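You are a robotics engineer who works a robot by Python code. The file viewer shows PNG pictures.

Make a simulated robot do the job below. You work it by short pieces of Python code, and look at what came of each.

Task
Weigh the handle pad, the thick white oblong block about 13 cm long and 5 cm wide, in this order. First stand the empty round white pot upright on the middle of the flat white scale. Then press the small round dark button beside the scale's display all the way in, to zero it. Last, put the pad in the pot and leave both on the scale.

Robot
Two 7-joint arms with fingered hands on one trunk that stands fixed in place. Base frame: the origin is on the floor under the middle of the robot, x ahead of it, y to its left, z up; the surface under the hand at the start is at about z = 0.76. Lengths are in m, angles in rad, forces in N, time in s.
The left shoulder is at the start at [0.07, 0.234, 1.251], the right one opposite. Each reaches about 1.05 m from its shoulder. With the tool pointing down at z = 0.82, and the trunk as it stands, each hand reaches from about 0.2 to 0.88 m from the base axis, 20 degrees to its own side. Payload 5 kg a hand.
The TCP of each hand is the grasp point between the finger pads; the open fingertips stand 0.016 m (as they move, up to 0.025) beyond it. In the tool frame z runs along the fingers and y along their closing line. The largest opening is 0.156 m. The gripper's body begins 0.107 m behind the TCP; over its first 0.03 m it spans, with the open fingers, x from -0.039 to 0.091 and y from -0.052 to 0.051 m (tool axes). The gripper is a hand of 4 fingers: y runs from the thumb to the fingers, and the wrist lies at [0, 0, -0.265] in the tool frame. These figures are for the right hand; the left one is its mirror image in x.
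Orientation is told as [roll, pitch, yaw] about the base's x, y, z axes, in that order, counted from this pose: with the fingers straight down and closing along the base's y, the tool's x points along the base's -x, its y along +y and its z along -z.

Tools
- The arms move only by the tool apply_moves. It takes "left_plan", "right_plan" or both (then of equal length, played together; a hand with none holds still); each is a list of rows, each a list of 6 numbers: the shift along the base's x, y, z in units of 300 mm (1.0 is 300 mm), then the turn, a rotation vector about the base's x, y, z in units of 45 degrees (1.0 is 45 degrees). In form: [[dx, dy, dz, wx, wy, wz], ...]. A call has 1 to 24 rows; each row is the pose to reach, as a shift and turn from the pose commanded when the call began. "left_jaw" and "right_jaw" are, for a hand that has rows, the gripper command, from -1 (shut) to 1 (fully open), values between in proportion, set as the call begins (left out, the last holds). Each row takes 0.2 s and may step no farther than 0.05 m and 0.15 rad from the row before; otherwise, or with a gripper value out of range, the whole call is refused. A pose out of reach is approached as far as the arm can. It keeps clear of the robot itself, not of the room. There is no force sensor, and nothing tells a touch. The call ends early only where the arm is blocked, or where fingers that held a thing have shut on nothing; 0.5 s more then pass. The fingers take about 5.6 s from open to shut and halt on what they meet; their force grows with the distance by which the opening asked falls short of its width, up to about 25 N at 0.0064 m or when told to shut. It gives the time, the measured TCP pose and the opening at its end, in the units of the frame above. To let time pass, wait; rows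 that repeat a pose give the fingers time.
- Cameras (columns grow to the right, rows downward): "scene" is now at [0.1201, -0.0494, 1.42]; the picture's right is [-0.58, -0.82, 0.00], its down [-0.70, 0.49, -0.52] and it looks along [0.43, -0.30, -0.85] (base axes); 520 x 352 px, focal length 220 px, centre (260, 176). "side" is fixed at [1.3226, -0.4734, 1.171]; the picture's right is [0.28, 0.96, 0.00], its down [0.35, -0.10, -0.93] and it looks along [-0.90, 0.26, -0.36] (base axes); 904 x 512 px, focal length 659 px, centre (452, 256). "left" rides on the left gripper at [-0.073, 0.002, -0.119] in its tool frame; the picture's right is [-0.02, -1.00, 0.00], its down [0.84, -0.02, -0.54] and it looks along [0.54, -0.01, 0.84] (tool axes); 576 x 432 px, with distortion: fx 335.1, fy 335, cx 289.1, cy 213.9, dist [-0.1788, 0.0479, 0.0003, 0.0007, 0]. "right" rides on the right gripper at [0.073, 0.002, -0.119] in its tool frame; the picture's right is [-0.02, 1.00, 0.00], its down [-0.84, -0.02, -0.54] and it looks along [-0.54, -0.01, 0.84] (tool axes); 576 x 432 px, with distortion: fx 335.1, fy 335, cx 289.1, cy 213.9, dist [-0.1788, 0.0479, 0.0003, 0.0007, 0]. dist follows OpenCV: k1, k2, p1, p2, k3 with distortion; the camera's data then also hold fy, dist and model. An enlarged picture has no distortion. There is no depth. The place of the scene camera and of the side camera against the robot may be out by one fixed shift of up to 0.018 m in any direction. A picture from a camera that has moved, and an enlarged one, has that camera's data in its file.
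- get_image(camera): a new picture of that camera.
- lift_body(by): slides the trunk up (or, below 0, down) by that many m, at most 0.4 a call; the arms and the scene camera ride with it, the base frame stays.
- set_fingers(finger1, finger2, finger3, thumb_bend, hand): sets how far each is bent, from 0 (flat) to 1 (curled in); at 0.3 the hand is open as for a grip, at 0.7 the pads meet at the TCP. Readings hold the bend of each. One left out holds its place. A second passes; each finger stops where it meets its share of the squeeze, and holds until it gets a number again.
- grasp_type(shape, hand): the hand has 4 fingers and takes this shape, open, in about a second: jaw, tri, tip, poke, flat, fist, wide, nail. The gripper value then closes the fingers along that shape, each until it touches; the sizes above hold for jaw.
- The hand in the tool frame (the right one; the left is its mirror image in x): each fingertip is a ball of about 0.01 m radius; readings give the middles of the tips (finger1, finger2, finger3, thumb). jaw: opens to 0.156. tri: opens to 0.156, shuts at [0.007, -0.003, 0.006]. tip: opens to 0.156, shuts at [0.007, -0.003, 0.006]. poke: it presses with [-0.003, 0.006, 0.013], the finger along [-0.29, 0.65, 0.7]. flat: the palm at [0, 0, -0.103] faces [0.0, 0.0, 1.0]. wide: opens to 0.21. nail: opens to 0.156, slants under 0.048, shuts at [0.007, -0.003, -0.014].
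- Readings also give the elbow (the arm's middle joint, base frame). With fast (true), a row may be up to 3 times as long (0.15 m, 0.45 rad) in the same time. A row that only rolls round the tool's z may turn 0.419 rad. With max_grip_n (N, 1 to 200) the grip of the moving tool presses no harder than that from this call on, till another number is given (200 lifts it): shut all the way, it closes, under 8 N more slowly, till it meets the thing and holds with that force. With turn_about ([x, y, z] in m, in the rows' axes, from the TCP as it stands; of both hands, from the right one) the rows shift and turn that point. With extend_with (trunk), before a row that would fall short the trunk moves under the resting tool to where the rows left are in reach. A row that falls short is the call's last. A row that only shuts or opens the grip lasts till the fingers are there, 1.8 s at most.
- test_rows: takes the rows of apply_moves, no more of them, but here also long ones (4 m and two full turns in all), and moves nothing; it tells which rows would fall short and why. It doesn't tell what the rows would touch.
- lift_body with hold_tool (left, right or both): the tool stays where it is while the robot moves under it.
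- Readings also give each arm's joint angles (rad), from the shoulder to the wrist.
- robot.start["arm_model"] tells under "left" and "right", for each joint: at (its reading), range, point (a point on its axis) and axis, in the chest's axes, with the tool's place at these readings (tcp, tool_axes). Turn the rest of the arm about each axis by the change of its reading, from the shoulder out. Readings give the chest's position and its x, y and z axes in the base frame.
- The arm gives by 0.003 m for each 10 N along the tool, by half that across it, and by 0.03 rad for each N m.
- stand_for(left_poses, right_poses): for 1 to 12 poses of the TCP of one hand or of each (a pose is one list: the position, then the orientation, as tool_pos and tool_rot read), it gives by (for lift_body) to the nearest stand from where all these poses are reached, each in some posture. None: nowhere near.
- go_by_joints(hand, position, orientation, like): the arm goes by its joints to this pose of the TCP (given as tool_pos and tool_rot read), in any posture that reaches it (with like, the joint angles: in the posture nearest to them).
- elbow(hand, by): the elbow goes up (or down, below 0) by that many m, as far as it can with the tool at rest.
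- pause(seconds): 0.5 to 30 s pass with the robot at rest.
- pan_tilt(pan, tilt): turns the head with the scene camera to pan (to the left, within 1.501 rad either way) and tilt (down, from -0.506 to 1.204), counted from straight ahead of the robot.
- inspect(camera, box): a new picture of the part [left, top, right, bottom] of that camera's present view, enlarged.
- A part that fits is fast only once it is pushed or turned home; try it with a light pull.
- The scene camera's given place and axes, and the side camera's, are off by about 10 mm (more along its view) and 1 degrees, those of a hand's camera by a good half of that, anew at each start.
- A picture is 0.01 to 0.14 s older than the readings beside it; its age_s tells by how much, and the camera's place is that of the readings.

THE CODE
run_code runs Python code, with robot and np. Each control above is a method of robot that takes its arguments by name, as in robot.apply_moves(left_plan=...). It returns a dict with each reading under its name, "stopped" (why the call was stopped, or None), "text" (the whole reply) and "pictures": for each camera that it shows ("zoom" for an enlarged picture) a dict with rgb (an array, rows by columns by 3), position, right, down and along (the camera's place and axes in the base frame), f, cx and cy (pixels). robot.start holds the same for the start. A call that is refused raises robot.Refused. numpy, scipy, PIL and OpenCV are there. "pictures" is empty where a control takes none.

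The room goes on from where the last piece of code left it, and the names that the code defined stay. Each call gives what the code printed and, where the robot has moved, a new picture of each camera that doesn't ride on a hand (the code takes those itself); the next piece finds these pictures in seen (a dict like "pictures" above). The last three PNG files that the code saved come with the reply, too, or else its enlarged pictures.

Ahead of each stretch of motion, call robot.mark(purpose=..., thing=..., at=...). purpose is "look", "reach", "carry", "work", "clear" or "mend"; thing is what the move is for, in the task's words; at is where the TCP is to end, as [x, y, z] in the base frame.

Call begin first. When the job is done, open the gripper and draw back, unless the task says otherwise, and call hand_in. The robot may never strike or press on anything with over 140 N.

Request:
begin()

```text
The code runs in /workdir/runs/start0.
t: 0.0
left_tool_pos: [0.6114, 0.0173, 1.0861]
left_tool_rot: [0.001, 0.001, 0.003]
left_finger_gap: 0.1561
left_shape: jaw
left_bend: [0.3, 0.3, 0.3, 0.3]
left_fingertips: [[-0.0222, 0.0876, 0.0064], [0.022, 0.0888, 0.0058], [0.0224, -0.0878, 0.0063], [-0.0219, -0.0879, 0.0066]]
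left_joint angles: [1.597, 0.492, -1.379, 1.429, -1.578, 1.777, -0.632]
left_elbow: [0.3966, 0.3701, 1.2673]
right_tool_pos: [0.5796, -0.4732, 1.037]
right_tool_rot: [-0.001, -0.001, -0.001]
right_finger_gap: 0.156
right_shape: jaw
right_bend: [0.3, 0.3, 0.3, 0.3]
right_fingertips: [[0.021, 0.0872, 0.006], [-0.0228, 0.0862, 0.0062], [-0.0218, -0.0868, 0.0059], [0.0219, -0.087, 0.0062]]
right_joint angles: [0.782, 1.229, -0.475, 1.534, -1.836, 1.888, 1.696]
right_elbow: [0.1812, -0.5576, 1.1768]
trunk travel left (down, up): [-0.637, 0.303]
chest position: [0.0005, -0.0001, 1.2521]
chest axes: [[1.0, 0.0004, -0.0002], [-0.0004, 1.0, 0.0002], [0.0002, -0.0002, 1.0]]
head pan, tilt: [-0.613, 1.023]
at 0 s; pictures: scene, side
```

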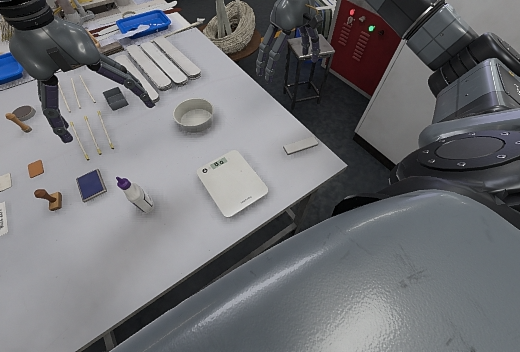

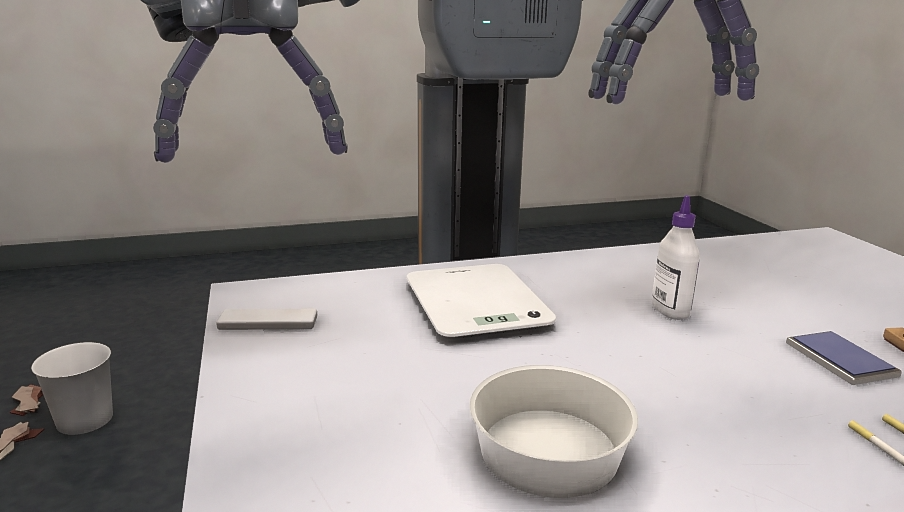

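```python
from PIL import Image
import cv2
S=robot.start
print(S.keys())
for k,p in S['pictures'].items():
    print(k,{a:(b if a!='rgb' else b.shape) for a,b in p.items()})
print(S['arm_model'])
def save(p,n): Image.fromarray(p['rgb']).save(n)
z1=robot.inspect(camera='scene',box=[160,85,330,225]); save(z1['pictures']['zoom'],'z1.png')
z2=robot.inspect(camera='side',box=[390,240,660,510]); save(z2['pictures']['zoom'],'z2.png')
r=robot.get_image(camera='right'); save(r['pictures']['right'],'r.png')
print({a:(b if a!='rgb' else b.shape) for a,b in z1['pictures']['zoom'].items()})
print({a:(b if a!='rgb' else b.shape) for a,b in r['pictures']['right'].items()})
```

```text
dict_keys(['stopped', 'text', 't', 'left_tool_pos', 'left_tool_rot', 'left_finger_gap', 'left_shape', 'left_bend', 'left_fingertips', 'left_joint angles', 'left_elbow', 'right_tool_pos', 'right_tool_rot', 'right_finger_gap', 'right_shape', 'right_bend', 'right_fingertips', 'right_joint angles', 'right_elbow', 'trunk travel left (down, up)', 'chest position', 'chest axes', 'head pan, tilt', 'pictures', 'arm_model'])
scene {'position': array([ 0.1201, -0.0494,  1.42  ]), 'right': array([-0.5753, -0.818 ,  0.    ]), 'down': array([-0.6982,  0.4911, -0.521 ]), 'along': array([ 0.4261, -0.2997, -0.8536]), 'f': 220.2, 'cx': 260.0, 'cy': 176.0, 'age_s': 0.031, 'rgb': (352, 520, 3)}
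right {'position': array([ 0.5084, -0.4719,  1.1554]), 'right': array([ 0.0237,  0.9997, -0.0012]), 'down': array([ 0.8389, -0.0193,  0.544 ]), 'along': array([ 0.5438, -0.0139, -0.8391]), 'f': 335.1, 'cx': 289.1, 'cy': 213.9, 'fy': 335.0, 'dist': array([-0.1788,  0.0479,  0.0003,  0.0007,  0.    ]), 'model': 'radial', 'age_s': 0.028, 'rgb': (432, 576, 3)}
left {'position': array([0.6833, 0.018 , 1.2051]), 'right': array([ 0.0239, -0.9997, -0.0011]), 'down': array([-0.8379, -0.0206,  0.5454]), 'along': array([-0.5453, -0.0121, -0.8382]), 'f': 335.1, 'cx': 289.1, 'cy': 213.9, 'fy': 335.0, 'dist': array([-0.1788,  0.0479,  0.0003,  0.0007,  0.    ]), 'model': 'radial', 'age_s': 0.039, 'rgb': (432, 576, 3)}
side {'position': array([ 1.3226, -0.4734,  1.171 ]), 'right': array([0.2776, 0.9607, 0.    ]), 'down': array([ 0.3465, -0.1001, -0.9327]), 'along': array([-0.8961,  0.2589, -0.3606]), 'f': 658.9, 'cx': 452.0, 'cy': 256.0, 'age_s': 0.092, 'rgb': (512, 904, 3)}
{'left': {'at': [1.59663, 0.49236, -1.37829, 1.42977, -1.57708, 1.77657, -0.63129], 'range': [[-1.15192, 2.96706], [-0.40143, 2.56563], [-2.56563, 2.56563], [0.03491, 2.51327], [-2.86234, 2.86234], [-2.00713, 2.00713], [-3.00197, 3.00197]], 'point': [[0.0698, 0.1572, 0.0001], [0.0698, 0.2338, 0.0001], [0.1627, 0.2836, 0.0025], [0.3944, 0.3715, 0.0147], [0.4991, 0.2841, 0.0422], [0.6105, 0.017, 0.101], [0.6105, 0.017, 0.046]], 'axis': [[0.0, -1.0, 0.0002], [-0.0259, 0.0002, 0.9997], [-0.8809, -0.4728, -0.0228], [0.1159, -0.1688, -0.9788], [-0.5781, 0.7899, -0.2047], [0.8069, 0.5906, 0.0002], [-0.0004, 0.0003, 1.0]], 'slides': [False, False, False, False, False, False, False], 'tcp': [0.6106, 0.017, -0.1636], 'tool_axes': [[-1.0, -0.0005, -0.0004], [-0.0005, 1.0, -0.0003], [0.0004, -0.0003, -1.0]]}, 'right': {'at': [0.78278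, 1.22819, -0.47543, 1.53432, -1.83696, 1.88862, 1.69646], 'range': [[-1.15192, 2.96706], [-0.40143, 2.56563], [-2.56563, 2.56563], [0.03491, 2.51327], [-2.86234, 2.86234], [-2.00713, 2.00713], [-3.00197, 3.00197]], 'point': [[0.0698, -0.1568, 0.0001], [0.0698, -0.2334, 0.0001], [0.0948, -0.3327, -0.025], [0.1837, -0.5593, -0.0729], [0.3178, -0.5743, -0.0388], [0.5801, -0.4727, 0.051], [0.5801, -0.4727, -0.004]], 'axis': [[0.0, -1.0, 0.0002], [-0.7088, -0.0001, -0.7054], [0.237, -0.9419, -0.238], [-0.2663, -0.2985, 0.9165], [0.9423, 0.1193, 0.3127], [-0.1256, 0.9921, -0.0002], [0.0002, -0.0002, -1.0]], 'slides': [False, False, False, False, False, False, False], 'tcp': [0.5802, -0.4727, -0.2136], 'tool_axes': [[-1.0, -0.0002, -0.0002], [-0.0002, 1.0, -0.0002], [0.0002, -0.0002, -1.0]]}}
{'position': array([ 0.1201, -0.0494,  1.42  ]), 'right': array([-0.5753, -0.818 ,  0.    ]), 'down': array([-0.6982,  0.4911, -0.521 ]), 'along': array([ 0.4261, -0.2997, -0.8536]), 'f': 553.6, 'cx': 297.7, 'cy': 228.8, 'age_s': 0.031, 'rgb': (352, 520, 3)}
{'position': array([ 0.5084, -0.4719,  1.1554]), 'right': array([ 0.0237,  0.9997, -0.0012]), 'down': array([ 0.8389, -0.0193,  0.544 ]), 'along': array([ 0.5438, -0.0139, -0.8391]), 'f': 335.1, 'cx': 289.1, 'cy': 213.9, 'fy': 335.0, 'dist': array([-0.1788,  0.0479,  0.0003,  0.0007,  0.    ]), 'model': 'radial', 'age_s': 0.028, 'rgb': (432, 576, 3)}
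at 0 s; pictures: z1.png, z2.png, r.png
```

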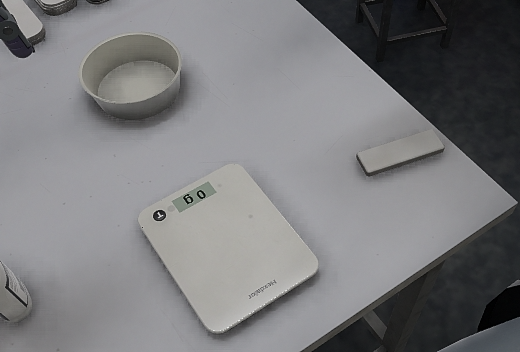

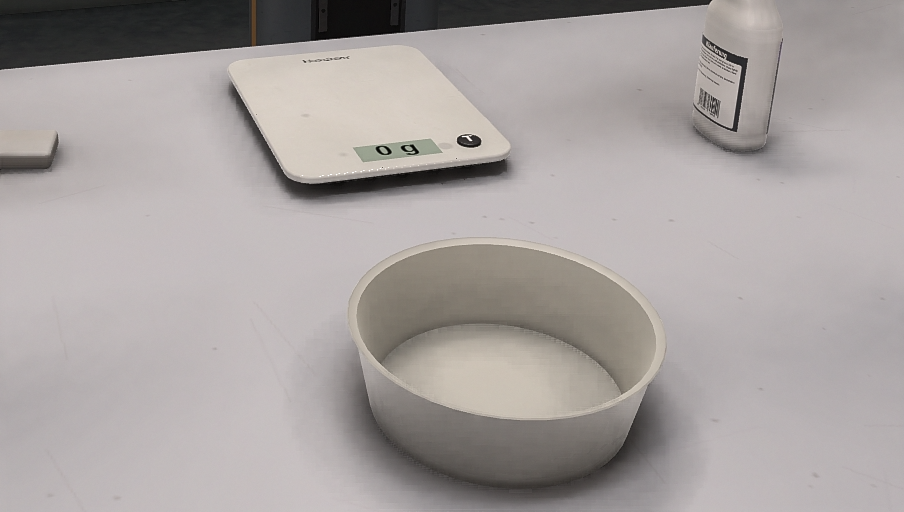

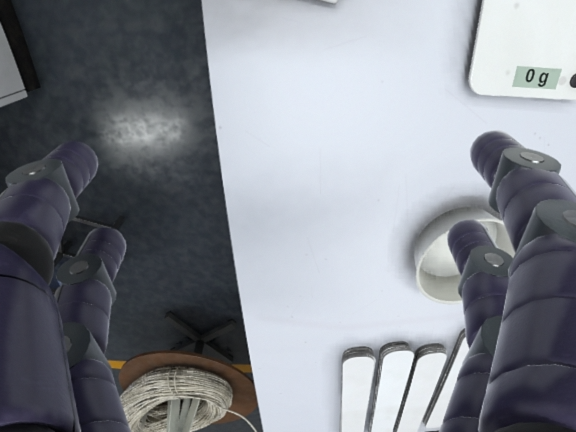

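```python
def up(p,n,s=2): Image.fromarray(p['rgb']).resize((p['rgb'].shape[1]*s,p['rgb'].shape[0]*s),Image.LANCZOS).save(n)
def zoom(cam,box): return robot.inspect(camera=cam,box=box)['pictures']['zoom']
Zs_scale=zoom('scene',[185,145,285,222]); up(Zs_scale,'a.png')
Zd_scale=zoom('side',[395,250,570,350]); save(Zd_scale,'b.png')
L0=robot.get_image(camera='left')['pictures']['left']; up(L0,'c.png')
R0=r['pictures']['right']
```

```text
at 0 s; pictures: a.png, b.png, c.png
```

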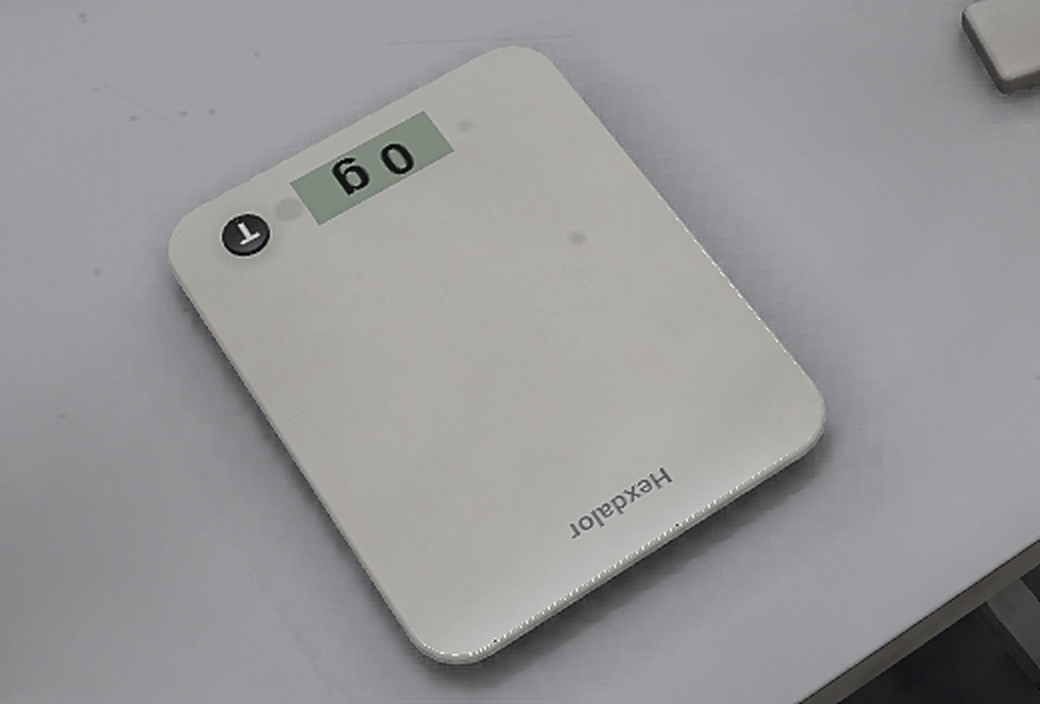

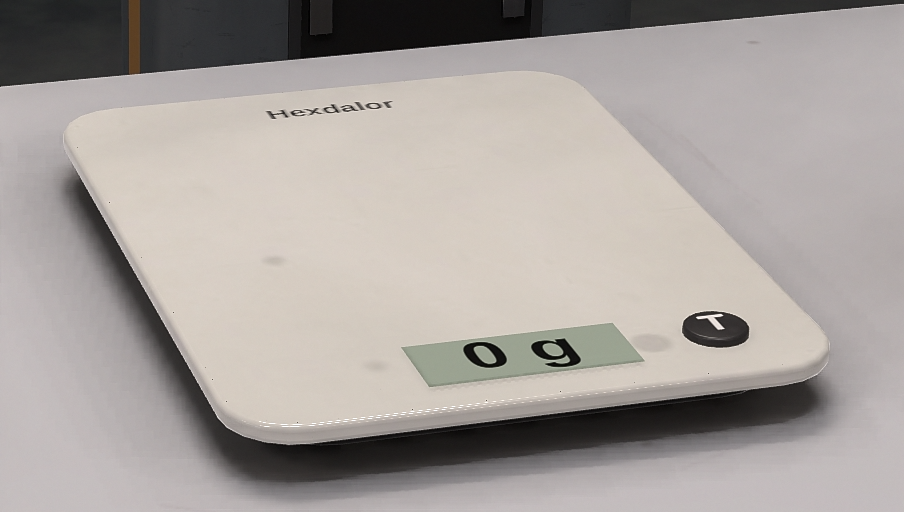

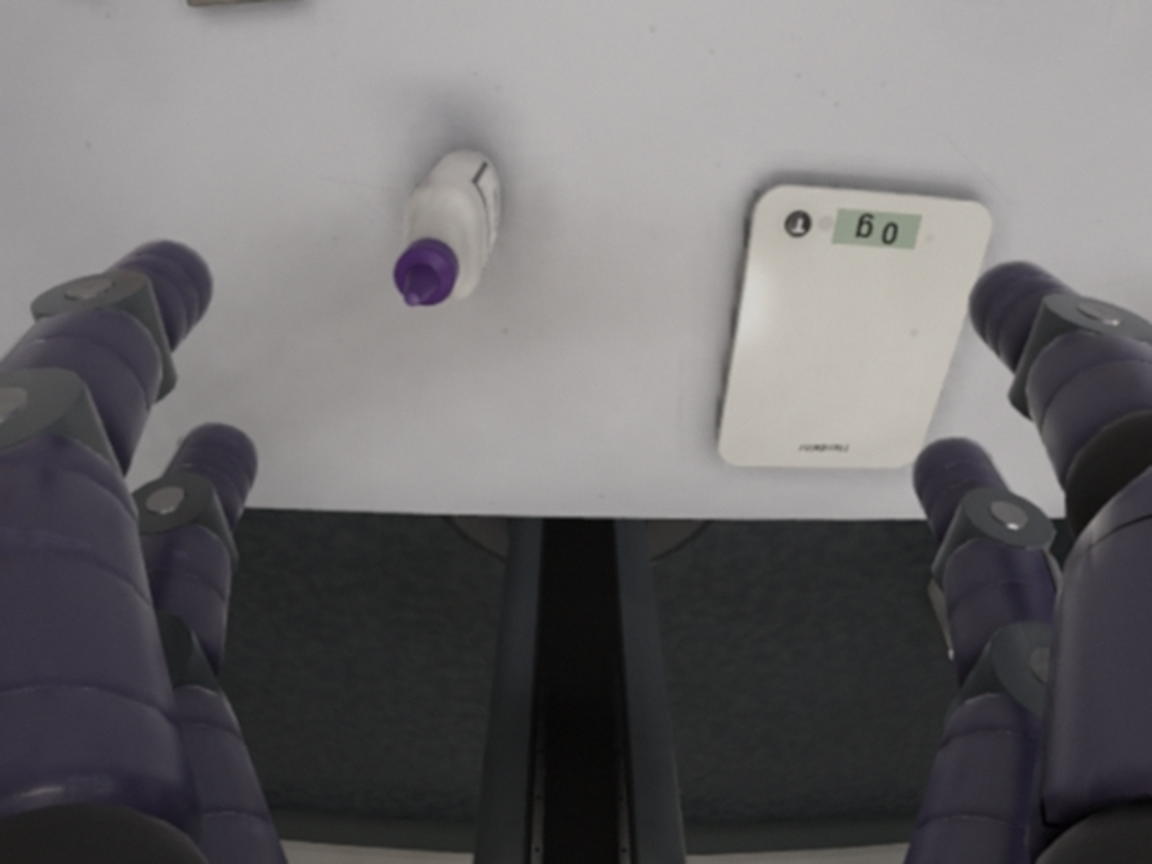

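```python
Zl_scale=zoom('left',[335,80,535,240]); up(Zl_scale,'a.png')
Zr_scale=zoom('right',[446,5,576,115]); up(Zr_scale,'b.png')
Zr_pot=zoom('right',[390,190,560,320]); up(Zr_pot,'c.png')
```

```text
at 0 s; pictures: a.png, b.png, c.png
```

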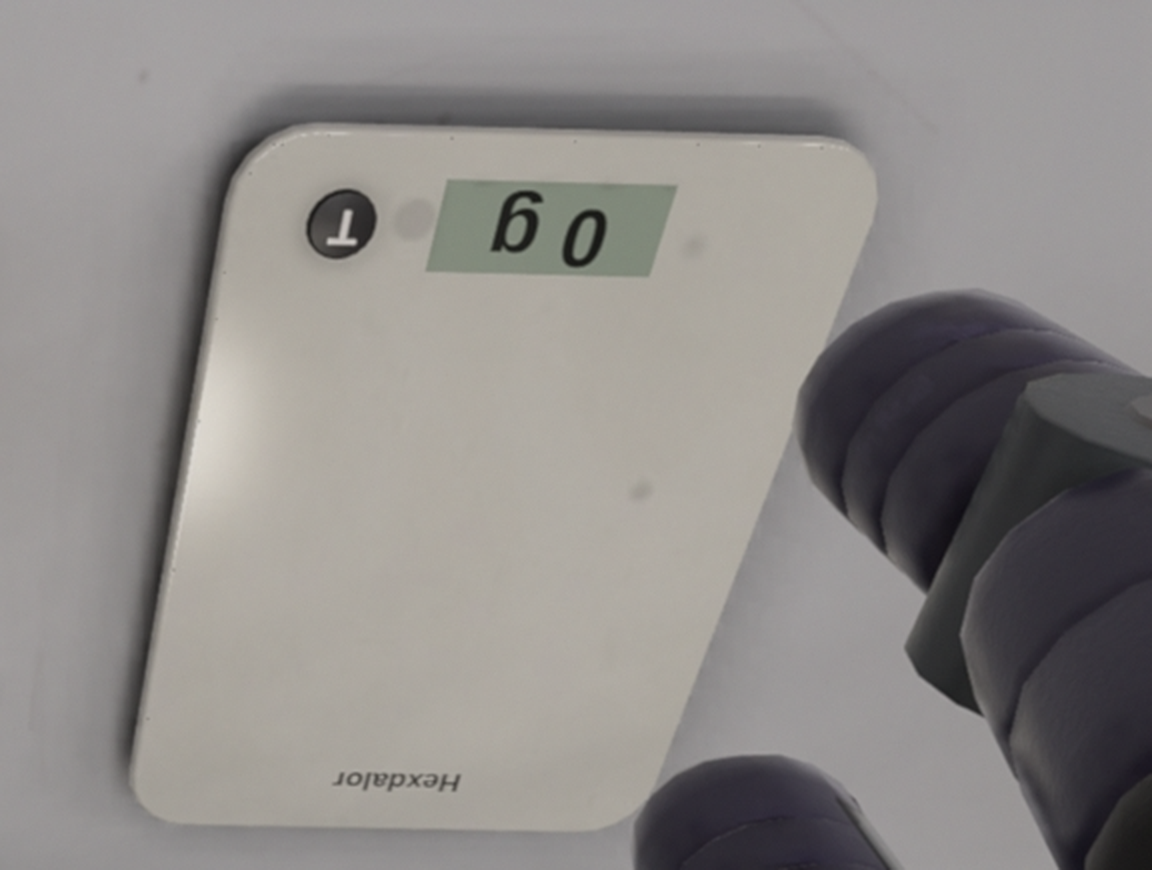

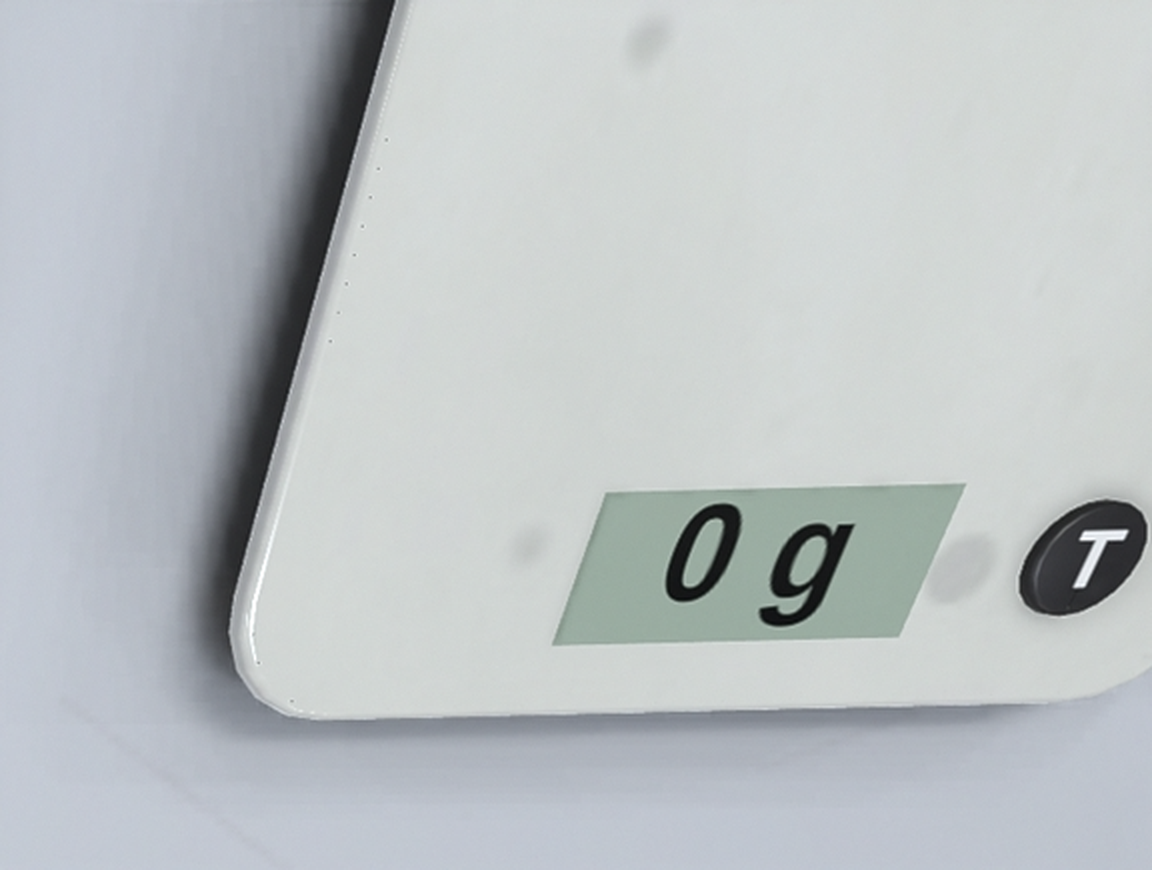

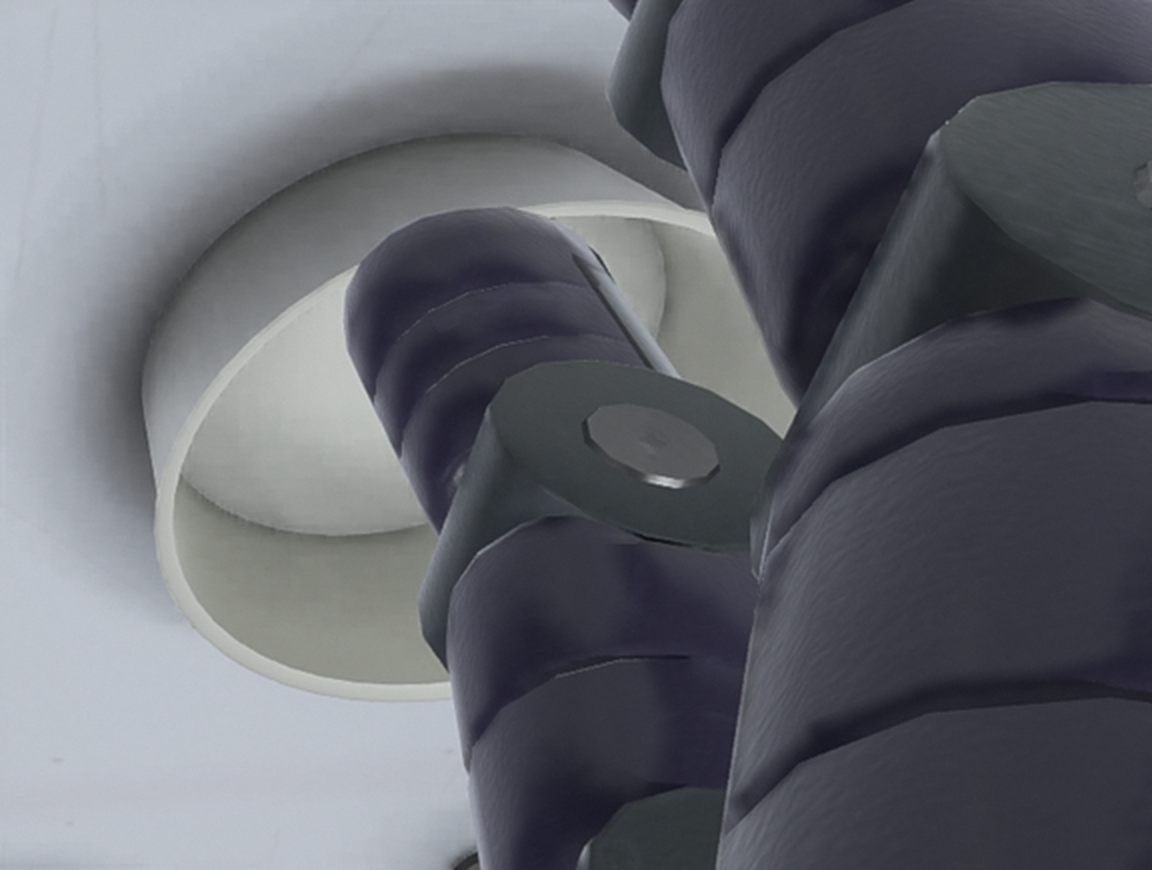

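```python
Zs_pad=zoom('scene',[270,120,356,180]); up(Zs_pad,'a.png')
Zd_pad=zoom('side',[195,270,345,355]); save(Zd_pad,'b.png')
Zs_pot=zoom('scene',[152,85,238,145]); up(Zs_pot,'c.png')
```

```text
at 0 s; pictures: a.png, b.png, c.png
```

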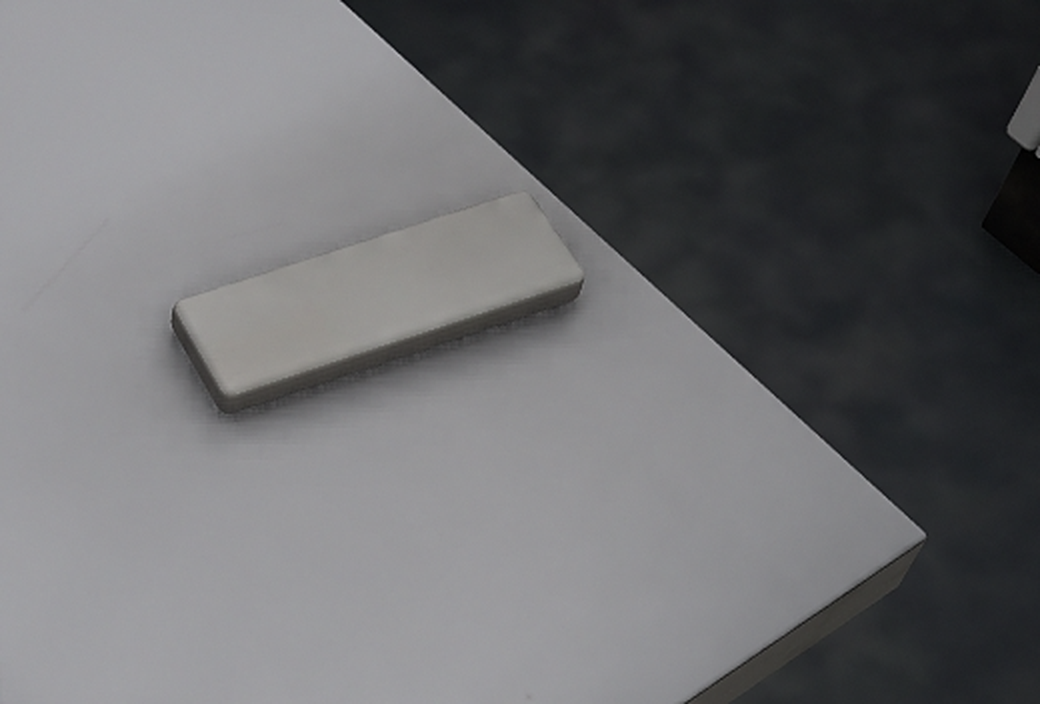

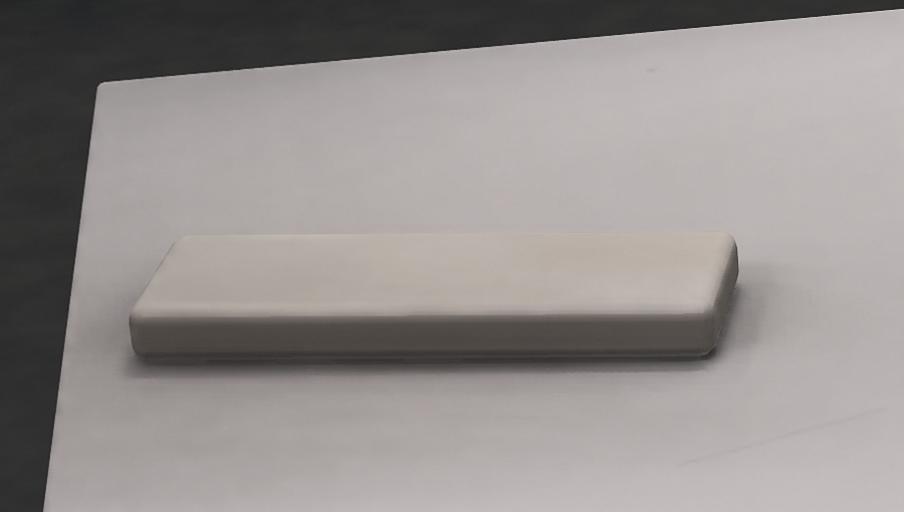

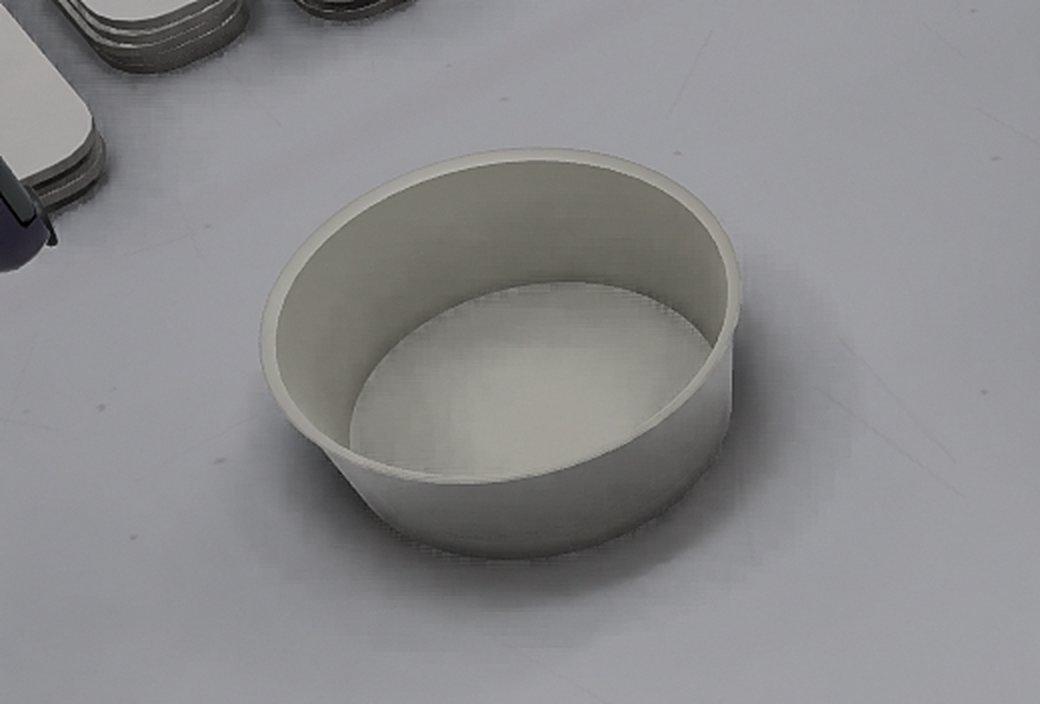

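```python
from scipy.spatial.transform import Rotation as Rot
from PIL import ImageDraw
R_base=np.diag([-1.,1,-1])
def toolR(rpy): return Rot.from_euler('xyz',rpy).as_matrix()@R_base
def tips(st,h): return np.array(st[h+'_tool_pos'])+np.array(st[h+'_fingertips'])@toolR(st[h+'_tool_rot']).T
def camR(p):
    M=np.array([p['right'],p['down'],p['along']]).T
    u,_,v=np.linalg.svd(M); return u@v
def proj(p,X,c=None):
    R=camR(p); pos=np.array(p['position'])
    if c is not None:
        pos=pos+R@c[:3]; R=R@Rot.from_rotvec(c[3:]).as_matrix()
    q=(np.atleast_2d(X)-pos)@R
    x=q[:,0]/q[:,2]; y=q[:,1]/q[:,2]
    if 'dist' in p and p['dist'] is not None:
        k1,k2,p1,p2,k3=p['dist']; r2=x*x+y*y; g=1+k1*r2+k2*r2**2+k3*r2**3
        x,y=x*g+2*p1*x*y+p2*(r2+2*x*x), y*g+p1*(r2+2*y*y)+2*p2*x*y
    return np.c_[p['f']*x+p['cx'],p.get('fy',p['f'])*y+p['cy']]
def ray(p,uv,c=None):
    R=camR(p); pos=np.array(p['position'])
    if c is not None:
        pos=pos+R@c[:3]; R=R@Rot.from_rotvec(c[3:]).as_matrix()
    if 'dist' in p and p['dist'] is not None:
        K=np.array([[p['f'],0,p['cx']],[0,p['fy'],p['cy']],[0,0,1.]])
        x,y=cv2.undistortPoints(np.array([[uv]],float),K,np.array(p['dist']))[0,0]
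    else: x=(uv[0]-p['cx'])/p['f']; y=(uv[1]-p['cy'])/p.get('fy',p['f'])
    d=R@np.array([x,y,1]); return pos,d/np.linalg.norm(d)
def onz(p,uv,z,c=None):
    o,d=ray(p,uv,c); return o+d*(z-o[2])/d[2]
def overlay(p,pts,n,s=1,c=None,rad=None):
    im=Image.fromarray(p['rgb']).resize((p['rgb'].shape[1]*s,p['rgb'].shape[0]*s),Image.LANCZOS); d=ImageDraw.Draw(im)
    for X,uv in zip(np.atleast_2d(pts),proj(p,pts,c)*s):
        r_=1.2 if rad is None else rad*p['f']*s/np.dot(X-p['position'],p['along'])
        if r_>0: d.ellipse([uv[0]-r_,uv[1]-r_,uv[0]+r_,uv[1]+r_],outline=(255,0,0))
    im.save(n)
Zd_rt=zoom('side',[135,60,365,190]); Zd_lt=zoom('side',[575,20,775,130]); Zs_lt=zoom('scene',[45,80,170,160])
overlay(Zd_rt,tips(S,'right'),'a.png',1,rad=0.01);overlay(Zd_lt,tips(S,'left'),'b.png',1,rad=0.01);overlay(Zs_lt,tips(S,'left'),'c.png',2,rad=0.01)
print(proj(Zd_rt,tips(S,'right')),proj(Zd_lt,tips(S,'left')),proj(Zs_lt,tips(S,'left'))*2)
print({a:(b if a!='rgb' else b.shape) for a,b in Zl_scale.items()})
```

```text
[[808.18258388 283.06107282]
 [824.35336565 311.87054246]
 [157.3656716  345.23288053]
 [172.65986952 314.9145436 ]] [[799.75495298 286.64910013]
 [695.8801839  267.01049594]
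 [131.78069489 289.49290779]
 [216.47764292 310.17989823]] [[120.54583774 401.35150095]
 [147.87011393 511.17087729]
 [857.25502973 225.40063352]
 [801.2623334  138.27804572]]
{'position': array([0.6833, 0.018 , 1.2051]), 'right': array([ 0.0239, -0.9997, -0.0011]), 'down': array([-0.8379, -0.0206,  0.5454]), 'along': array([-0.5453, -0.0121, -0.8382]), 'f': 804.0, 'cx': -103.0, 'cy': 365.9, 'age_s': 0.039, 'rgb': (435, 576, 3)}
at 0 s; pictures: a.png, b.png, c.png
```

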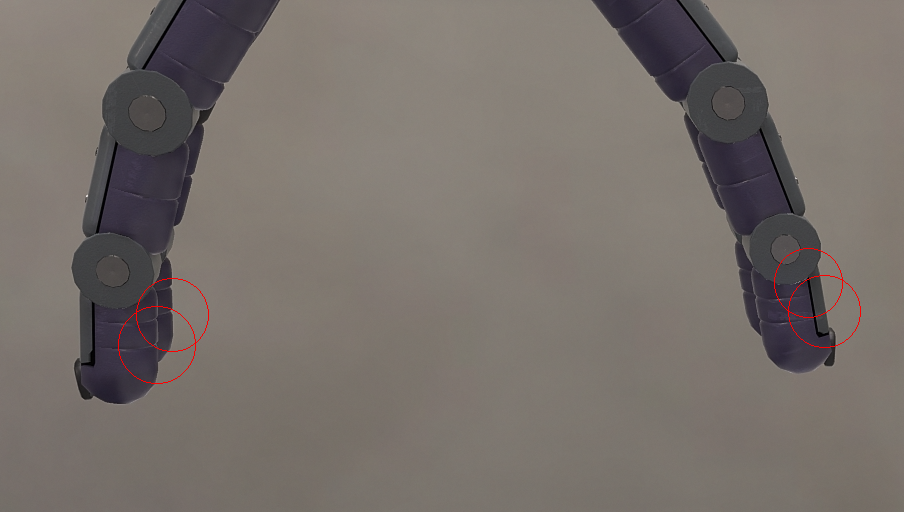

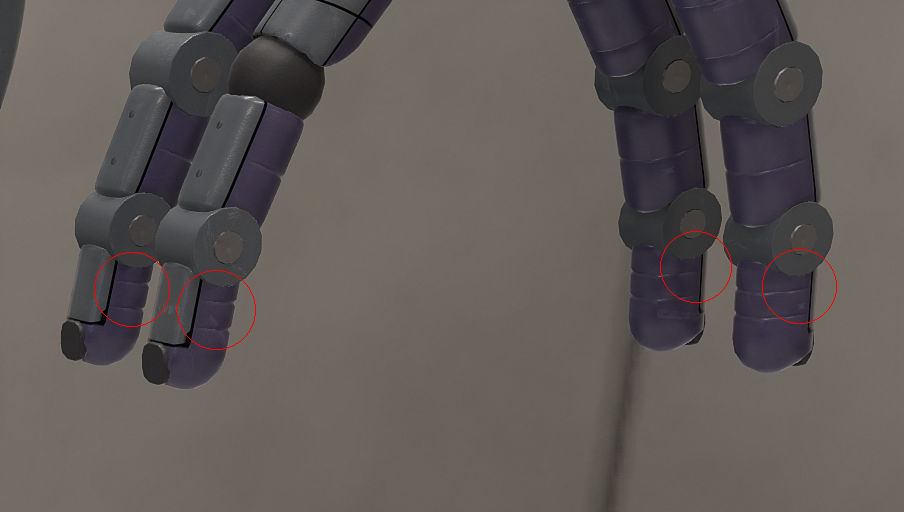

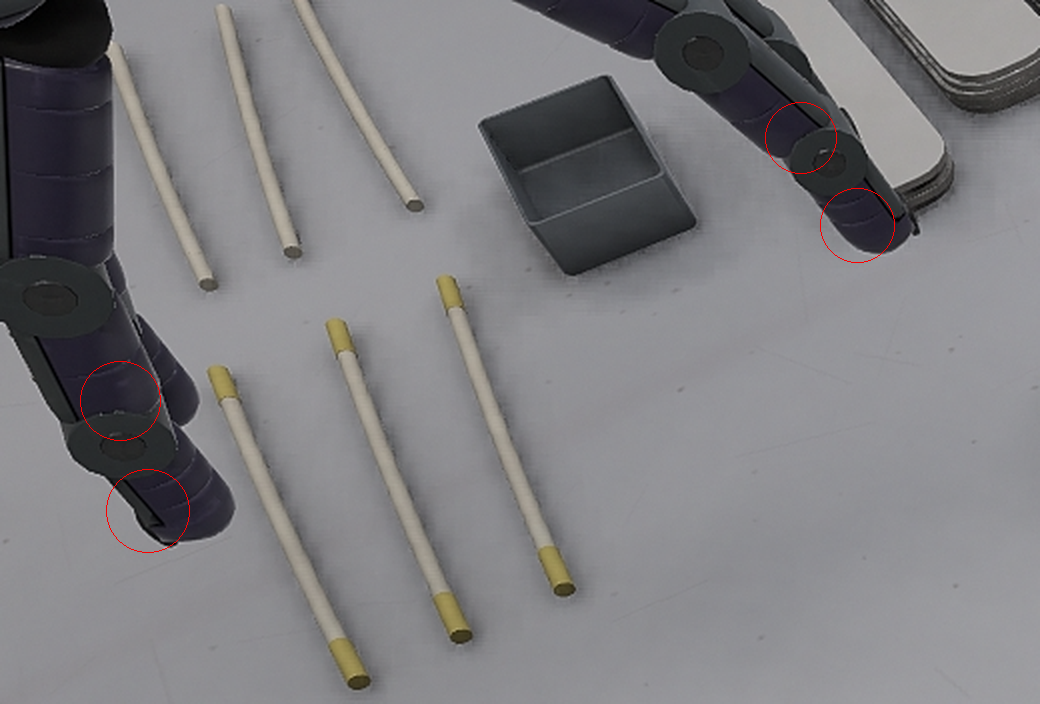

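```python
overlay(R0,tips(S,'right'),'a.png',2,rad=0.01);overlay(L0,tips(S,'left'),'b.png',2,rad=0.01)
Zs_rt=zoom('scene',[240,20,350,95]);overlay(Zs_rt,tips(S,'right'),'c.png',2,rad=0.01)
print(proj(R0,tips(S,'right'))*2,proj(L0,tips(S,'left'))*2,proj(Zs_rt,tips(S,'right'))*2)
```

```text
[[992.31445681 298.90349708]
 [936.91486595 466.83260949]
 [228.75962765 477.12677604]
 [171.10781888 311.95895927]] [[164.08674236 294.77989682]
 [210.15276114 464.97915404]
 [928.01667165 477.40937302]
 [985.7202411  311.2222049 ]] [[268.04533751 568.30364802]
 [187.0253795  494.8066011 ]
 [613.21121527 313.65997823]
 [702.43686838 376.52865107]]
at 0 s; pictures: a.png, b.png, c.png
```

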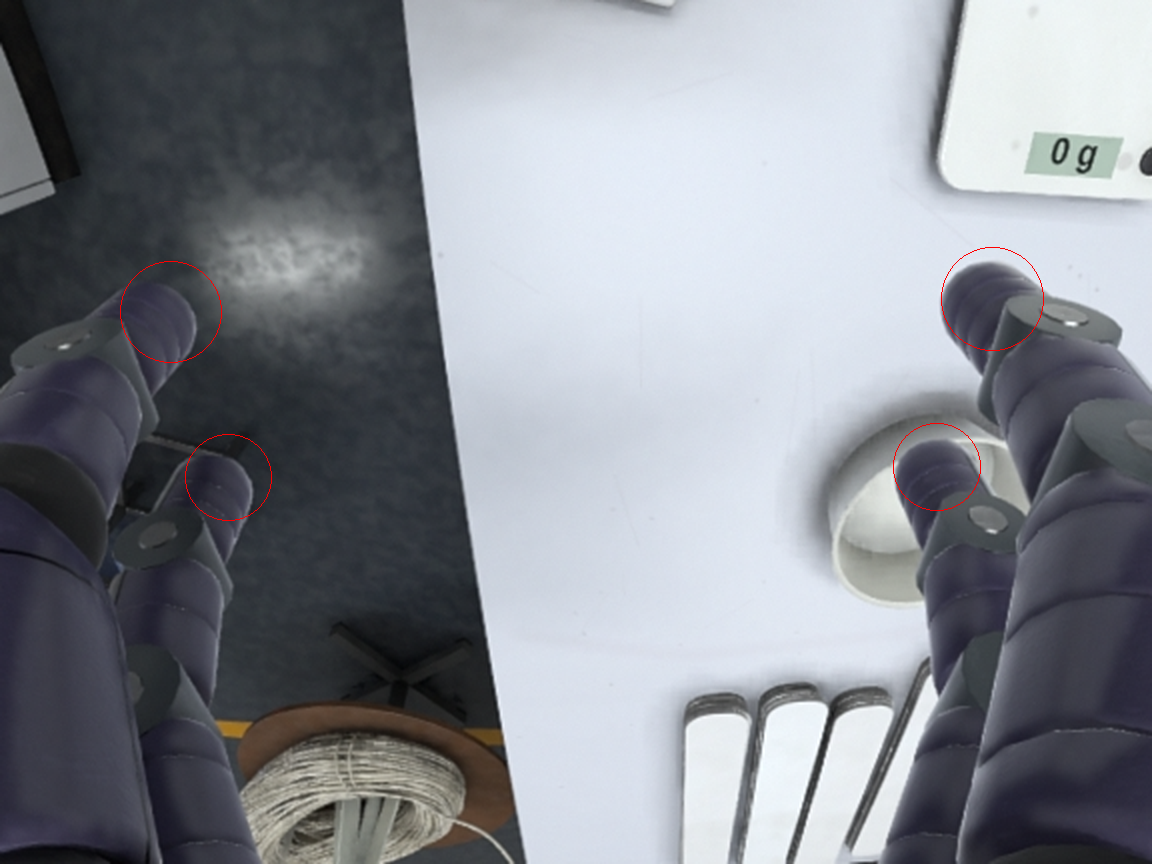

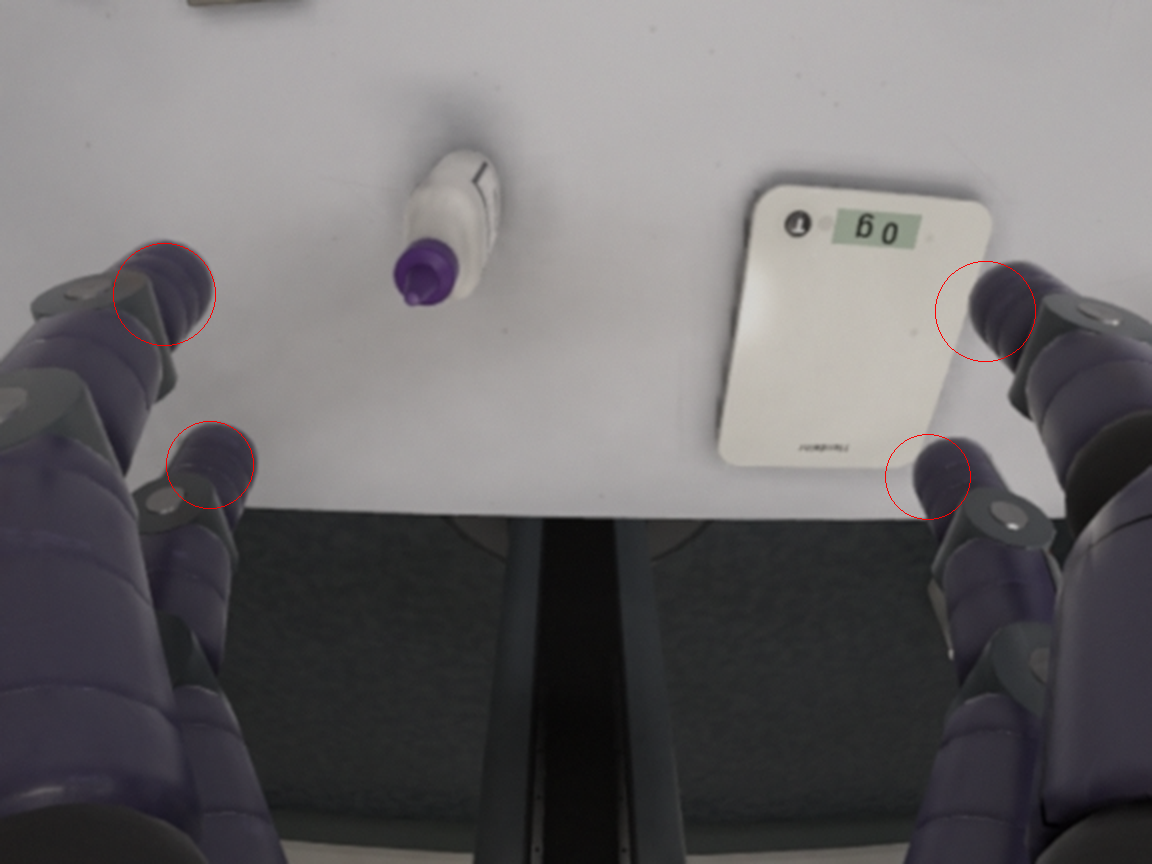

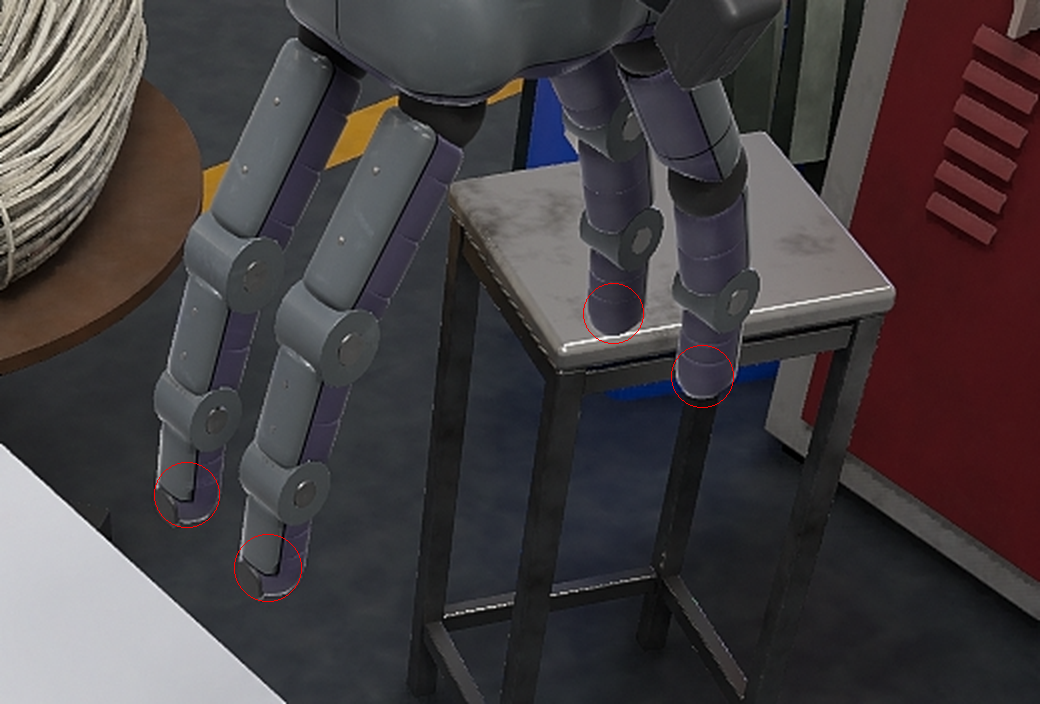

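```python
from scipy.optimize import least_squares
CAMS=['scene','side','left','right']
obs=[] # cam,pic,name or fixed point,uv,sigma
def add(cam,p,s,sig,**kw):
    for n,uv in kw.items(): obs.append((cam,p,n,np.array(uv)/s,sig/s))
def addfix(cam,p,s,sig,X,uvs):
    for x,uv in zip(X,uvs):
        if uv is not None: obs.append((cam,p,np.array(x),np.array(uv)/s,sig/s))
add('side',Zd_scale,1,1.5,mm=(401,347),mp=(613,322),pp=(646,361),pm=(429,387),spot=(274,261),T=(714,324),spot2=(375,366),H=(268,115),r=(394,102))
add('scene',Zs_scale,2,1.5,pm=(425,111),mm=(455,151),pp=(290,182),mp=(319,225),spot=(577,238),T=(245,232),spot2=(465,126),H=(669,475),r=(572,533))
add('left',Zl_scale,2,1.5,pp=(446,179),pm=(678,185),mm=(649,277),mp=(425,271),spot=(640,490),T=(345,226),spot2=(694,245),H=(459,783),r=(333,781))
add('right',Zr_scale,2,2.5,mm=(606,492),mp=(966,483),pp=(899,637),pm=(551,646),spot=(649,42),T=(1092,557),spot2=(530,546))
add('side',Zd_pad,1,2,t_corner=(98,82),t_spot=(651,70))
add('scene',Zs_pad,2,2,t_corner=(928,537),t_spot=(528,696))
addfix('side',Zd_rt,1,4,tips(S,'right'),[None,(796,338),(119,366),None])
addfix('side',Zd_lt,1,4,tips(S,'left'),[(770,335),(664,316),(102,328),(186,350)])
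addfix('scene',Zs_lt,2,5,tips(S,'left'),[(160,390),(193,500),(876,218),None])
addfix('scene',Zs_rt,2,4,tips(S,'right'),[(272,564),(189,491),(615,305),(706,368)])
addfix('right',R0,2,5,tips(S,'right'),[(993,312),(937,481),(210,497),(146,331)])
addfix('left',L0,2,5,tips(S,'left'),[(161,292),(214,466),(956,480),(1020,312)])
C={c:np.zeros(6) for c in CAMS}; P={}
def BA(verbose=True):
    global C,P
    names=sorted({o[2] for o in obs if isinstance(o[2],str)})
    x0=[C[c] for c in CAMS]
    for n in names:
        o=[o for o in obs if isinstance(o[2],str) and o[2]==n][0]
        x0.append(P.get(n,onz(o[1],o[3],0.77)))
    x0=np.concatenate(x0)
    def un(x): return {c:x[6*i:6*i+6] for i,c in enumerate(CAMS)},{n:x[24+3*i:27+3*i] for i,n in enumerate(names)}
    def f(x):
        c,p=un(x); res=[]
        for cam,pic,n,uv,sig in obs:
            X=p[n] if isinstance(n,str) else n
            res+=list((proj(pic,X,c[cam])[0]-uv)/sig)
        for k in CAMS:
            s=(0.013,0.015) if k in('scene','side') else (0.005,0.009)
            res+=list(c[k][:3]/s[0])+list(c[k][3:]/s[1])
        zs=[p[n][2] for n in ['mm','mp','pp','pm','spot','spot2','H','r']]; res+=list((np.array(zs)-np.mean(zs))/0.0004)
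        zs=[p[n][2] for n in names if n.startswith('t_')]; res+=list((np.array(zs)-np.mean(zs))/0.0005)
        return np.array(res)
    s=least_squares(f,x0,x_scale=0.01,loss='soft_l1',f_scale=2); C,P=un(s.x)
    sd=np.sqrt(np.diag(np.linalg.inv(s.jac.T@s.jac)))
    if verbose:
        print('rms',np.sqrt(np.mean(s.fun**2)))
        for k in C: print(k,C[k].round(4))
        for i,n in enumerate(P): print(n,P[n].round(4),sd[24+3*i:27+3*i].round(4))
        for i,o in enumerate(obs):
            if np.abs(s.fun[2*i:2*i+2]).max()>2: print('big',o[0],o[2],s.fun[2*i:2*i+2].round(1))
np.set_printoptions(suppress=True,linewidth=150)
BA()
```

```text
rms 0.4165178308300706
scene [ 0.0017  0.0037 -0.0081 -0.0026 -0.0057  0.0008]
side [ 0.0073 -0.0076  0.001   0.0015  0.0038 -0.0112]
left [-0.0051 -0.0007  0.0056 -0.0021  0.0057  0.0031]
right [ 0.0015 -0.0031  0.0041  0.0062  0.0059  0.0034]
H [ 0.3886 -0.2006  0.7764] [0.0011 0.0007 0.0009]
T [ 0.5656 -0.1251  0.7788] [0.001  0.0005 0.0009]
mm [ 0.5536 -0.21    0.7766] [0.001  0.0005 0.0008]
mp [ 0.5538 -0.1498  0.7766] [0.001  0.0005 0.0009]
pm [ 0.5775 -0.2101  0.7765] [0.001  0.0005 0.0008]
pp [ 0.5777 -0.1498  0.7765] [0.001  0.0005 0.0008]
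r [ 0.389  -0.1598  0.7767] [0.0012 0.0007 0.0009]
spot [ 0.492  -0.2274  0.7763] [0.001  0.0006 0.0009]
spot2 [ 0.5619 -0.2196  0.7764] [0.001  0.0005 0.0008]
t_corner [ 0.2983 -0.5613  0.7585] [0.0014 0.0014 0.0013]
t_spot [ 0.3268 -0.4213  0.7586] [0.0013 0.0011 0.0013]
at 0 s; pictures: none, as the robot has not moved
```

```python
Zd_pot=z2['pictures']['zoom']
def fitcirc(sets,x0,zfix=None):
    def f(x):
        z=x[2] if zfix is None else zfix
        return [np.linalg.norm(onz(p,np.array(uv)/s,z,C[cam])[:2]-x[:2])-x[3] for cam,p,s,uvs in sets for uv in uvs]+[0 if zfix is None else x[2]-zfix]
    s=least_squares(f,x0); return s.x.round(4),np.abs(s.fun).max().round(4)
print('rim outer',fitcirc([('scene',Zs_pot,2,[(260,345),(540,147),(742,290),(300,245),(400,177),(680,186),(285,415),(470,483),(600,457)]),('side',Zd_pot,1,[(348,313),(480,237),(666,345),(540,419),(400,252),(600,267),(430,398)])],[0.75,-0.25,0.81,0.075]))
print('rim inner',fitcirc([('scene',Zs_pot,2,[(275,345),(540,160),(728,292),(470,476)]),('side',Zd_pot,1,[(356,313),(480,244),(657,345),(540,414)])],[0.75,-0.25,0.81,0.075]))
print('bottom inner',fitcirc([('scene',Zs_pot,2,[(349,430),(570,281),(712,348),(400,340),(480,295),(660,302)]),('side',Zd_pot,1,[(383,361),(485,323),(622,392),(430,332),(570,344)]),('right',Zr_pot,2,[(183,477),(330,535),(420,524),(666,285)])],[0.75,-0.25,0.77,0.065]))
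print('bottom outer',fitcirc([('scene',Zs_pot,2,[(520,559),(420,541),(650,519),(715,455)]),('side',Zd_pot,1,[(525,489),(430,466),(600,470)]),('right',Zr_pot,2,[(470,133),(300,180),(160,325)])],[0.75,-0.25,0.77,0.065]))
zs=0.7765
for nm,uvs in dict(far=[(330,123),(800,136)],near=[(200,824),(570,831)],left=[(222,215),(134,760)],right=[(868,230),(670,750)]).items():
    print(nm,[onz(Zl_scale,np.array(u)/2,zs-.001,C['left']).round(4) for u in uvs])
for nm,uvs in dict(far=[(200,207),(485,53)],near=[(490,648),(800,455)],left=[(175,275),(410,630)],right=[(555,70),(815,388)]).items():
    print(nm,[onz(Zs_scale,np.array(u)/2,zs-.001,C['scene']).round(4) for u in uvs])
def tri(*vs):
    A=np.zeros((3,3));b=np.zeros(3);rs=[]
    for cam,p,s,uv in vs:
        o,d=ray(p,np.array(uv)/s,C[cam]); M=np.eye(3)-np.outer(d,d); A+=M;b+=M@o; rs.append((o,M))
    X=np.linalg.solve(A,b); return X.round(4),[round(np.linalg.norm(M@(X-o)),4) for o,M in rs]
for a,b in [((172,305),(714,314)),((528,189),(129,317)),((586,276),(177,236)),((226,399),(735,232))]:
    print(tri(('scene',Zs_pad,2,a),('side',Zd_pad,1,b)))
print([onz(Zd_pad,u,0.7586,C['side']).round(4) for u in [(135,359),(712,358)]],[onz(Zs_pad,np.array(u)/2,0.7586,C['scene']).round(4) for u in [(226,416),(582,298)]])
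```

```text
rim outer (array([ 0.8223, -0.2148,  0.8087,  0.0808]), np.float64(0.0024))
rim inner (array([ 0.8223, -0.2146,  0.8073,  0.0762]), np.float64(0.0008))
bottom inner (array([ 0.7985, -0.2126,  0.7986,  0.0543]), np.float64(0.0404))
bottom outer (array([ 0.8226, -0.2146,  0.7594,  0.069 ]), np.float64(0.0013))
far [array([ 0.5904, -0.1172,  0.7755]), array([ 0.59  , -0.2378,  0.7755])]
near [array([ 0.37  , -0.1201,  0.7755]), array([ 0.3697, -0.2428,  0.7755])]
left [array([ 0.5668, -0.0938,  0.7755]), array([ 0.3949, -0.0949,  0.7755])]
right [array([ 0.5669, -0.2645,  0.7755]), array([ 0.4023, -0.2655,  0.7755])]
far [array([ 0.5885, -0.1161,  0.7755]), array([ 0.5891, -0.245 ,  0.7755])]
near [array([ 0.3697, -0.1146,  0.7755]), array([ 0.3683, -0.2436,  0.7755])]
left [array([ 0.5662, -0.0942,  0.7755]), array([ 0.391 , -0.0956,  0.7755])]
right [array([ 0.5654, -0.2637,  0.7755]), array([ 0.3872, -0.264 ,  0.7755])]
(array([ 0.4985, -0.4195,  0.7703]), [np.float64(0.0005), np.float64(0.0005)])
(array([ 0.4684, -0.5458,  0.7712]), [np.float64(0.0005), np.float64(0.0005)])
(array([ 0.4297, -0.5362,  0.7718]), [np.float64(0.0), np.float64(0.0)])
(array([ 0.4586, -0.4105,  0.7709]), [np.float64(0.0002), np.float64(0.0002)])
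[array([ 0.4649, -0.5455,  0.7586]), array([ 0.4975, -0.4201,  0.7586])] [array([ 0.4598, -0.4129,  0.7586]), array([ 0.4299, -0.5387,  0.7586])]
at 0 s; pictures: none, as the robot has not moved
```

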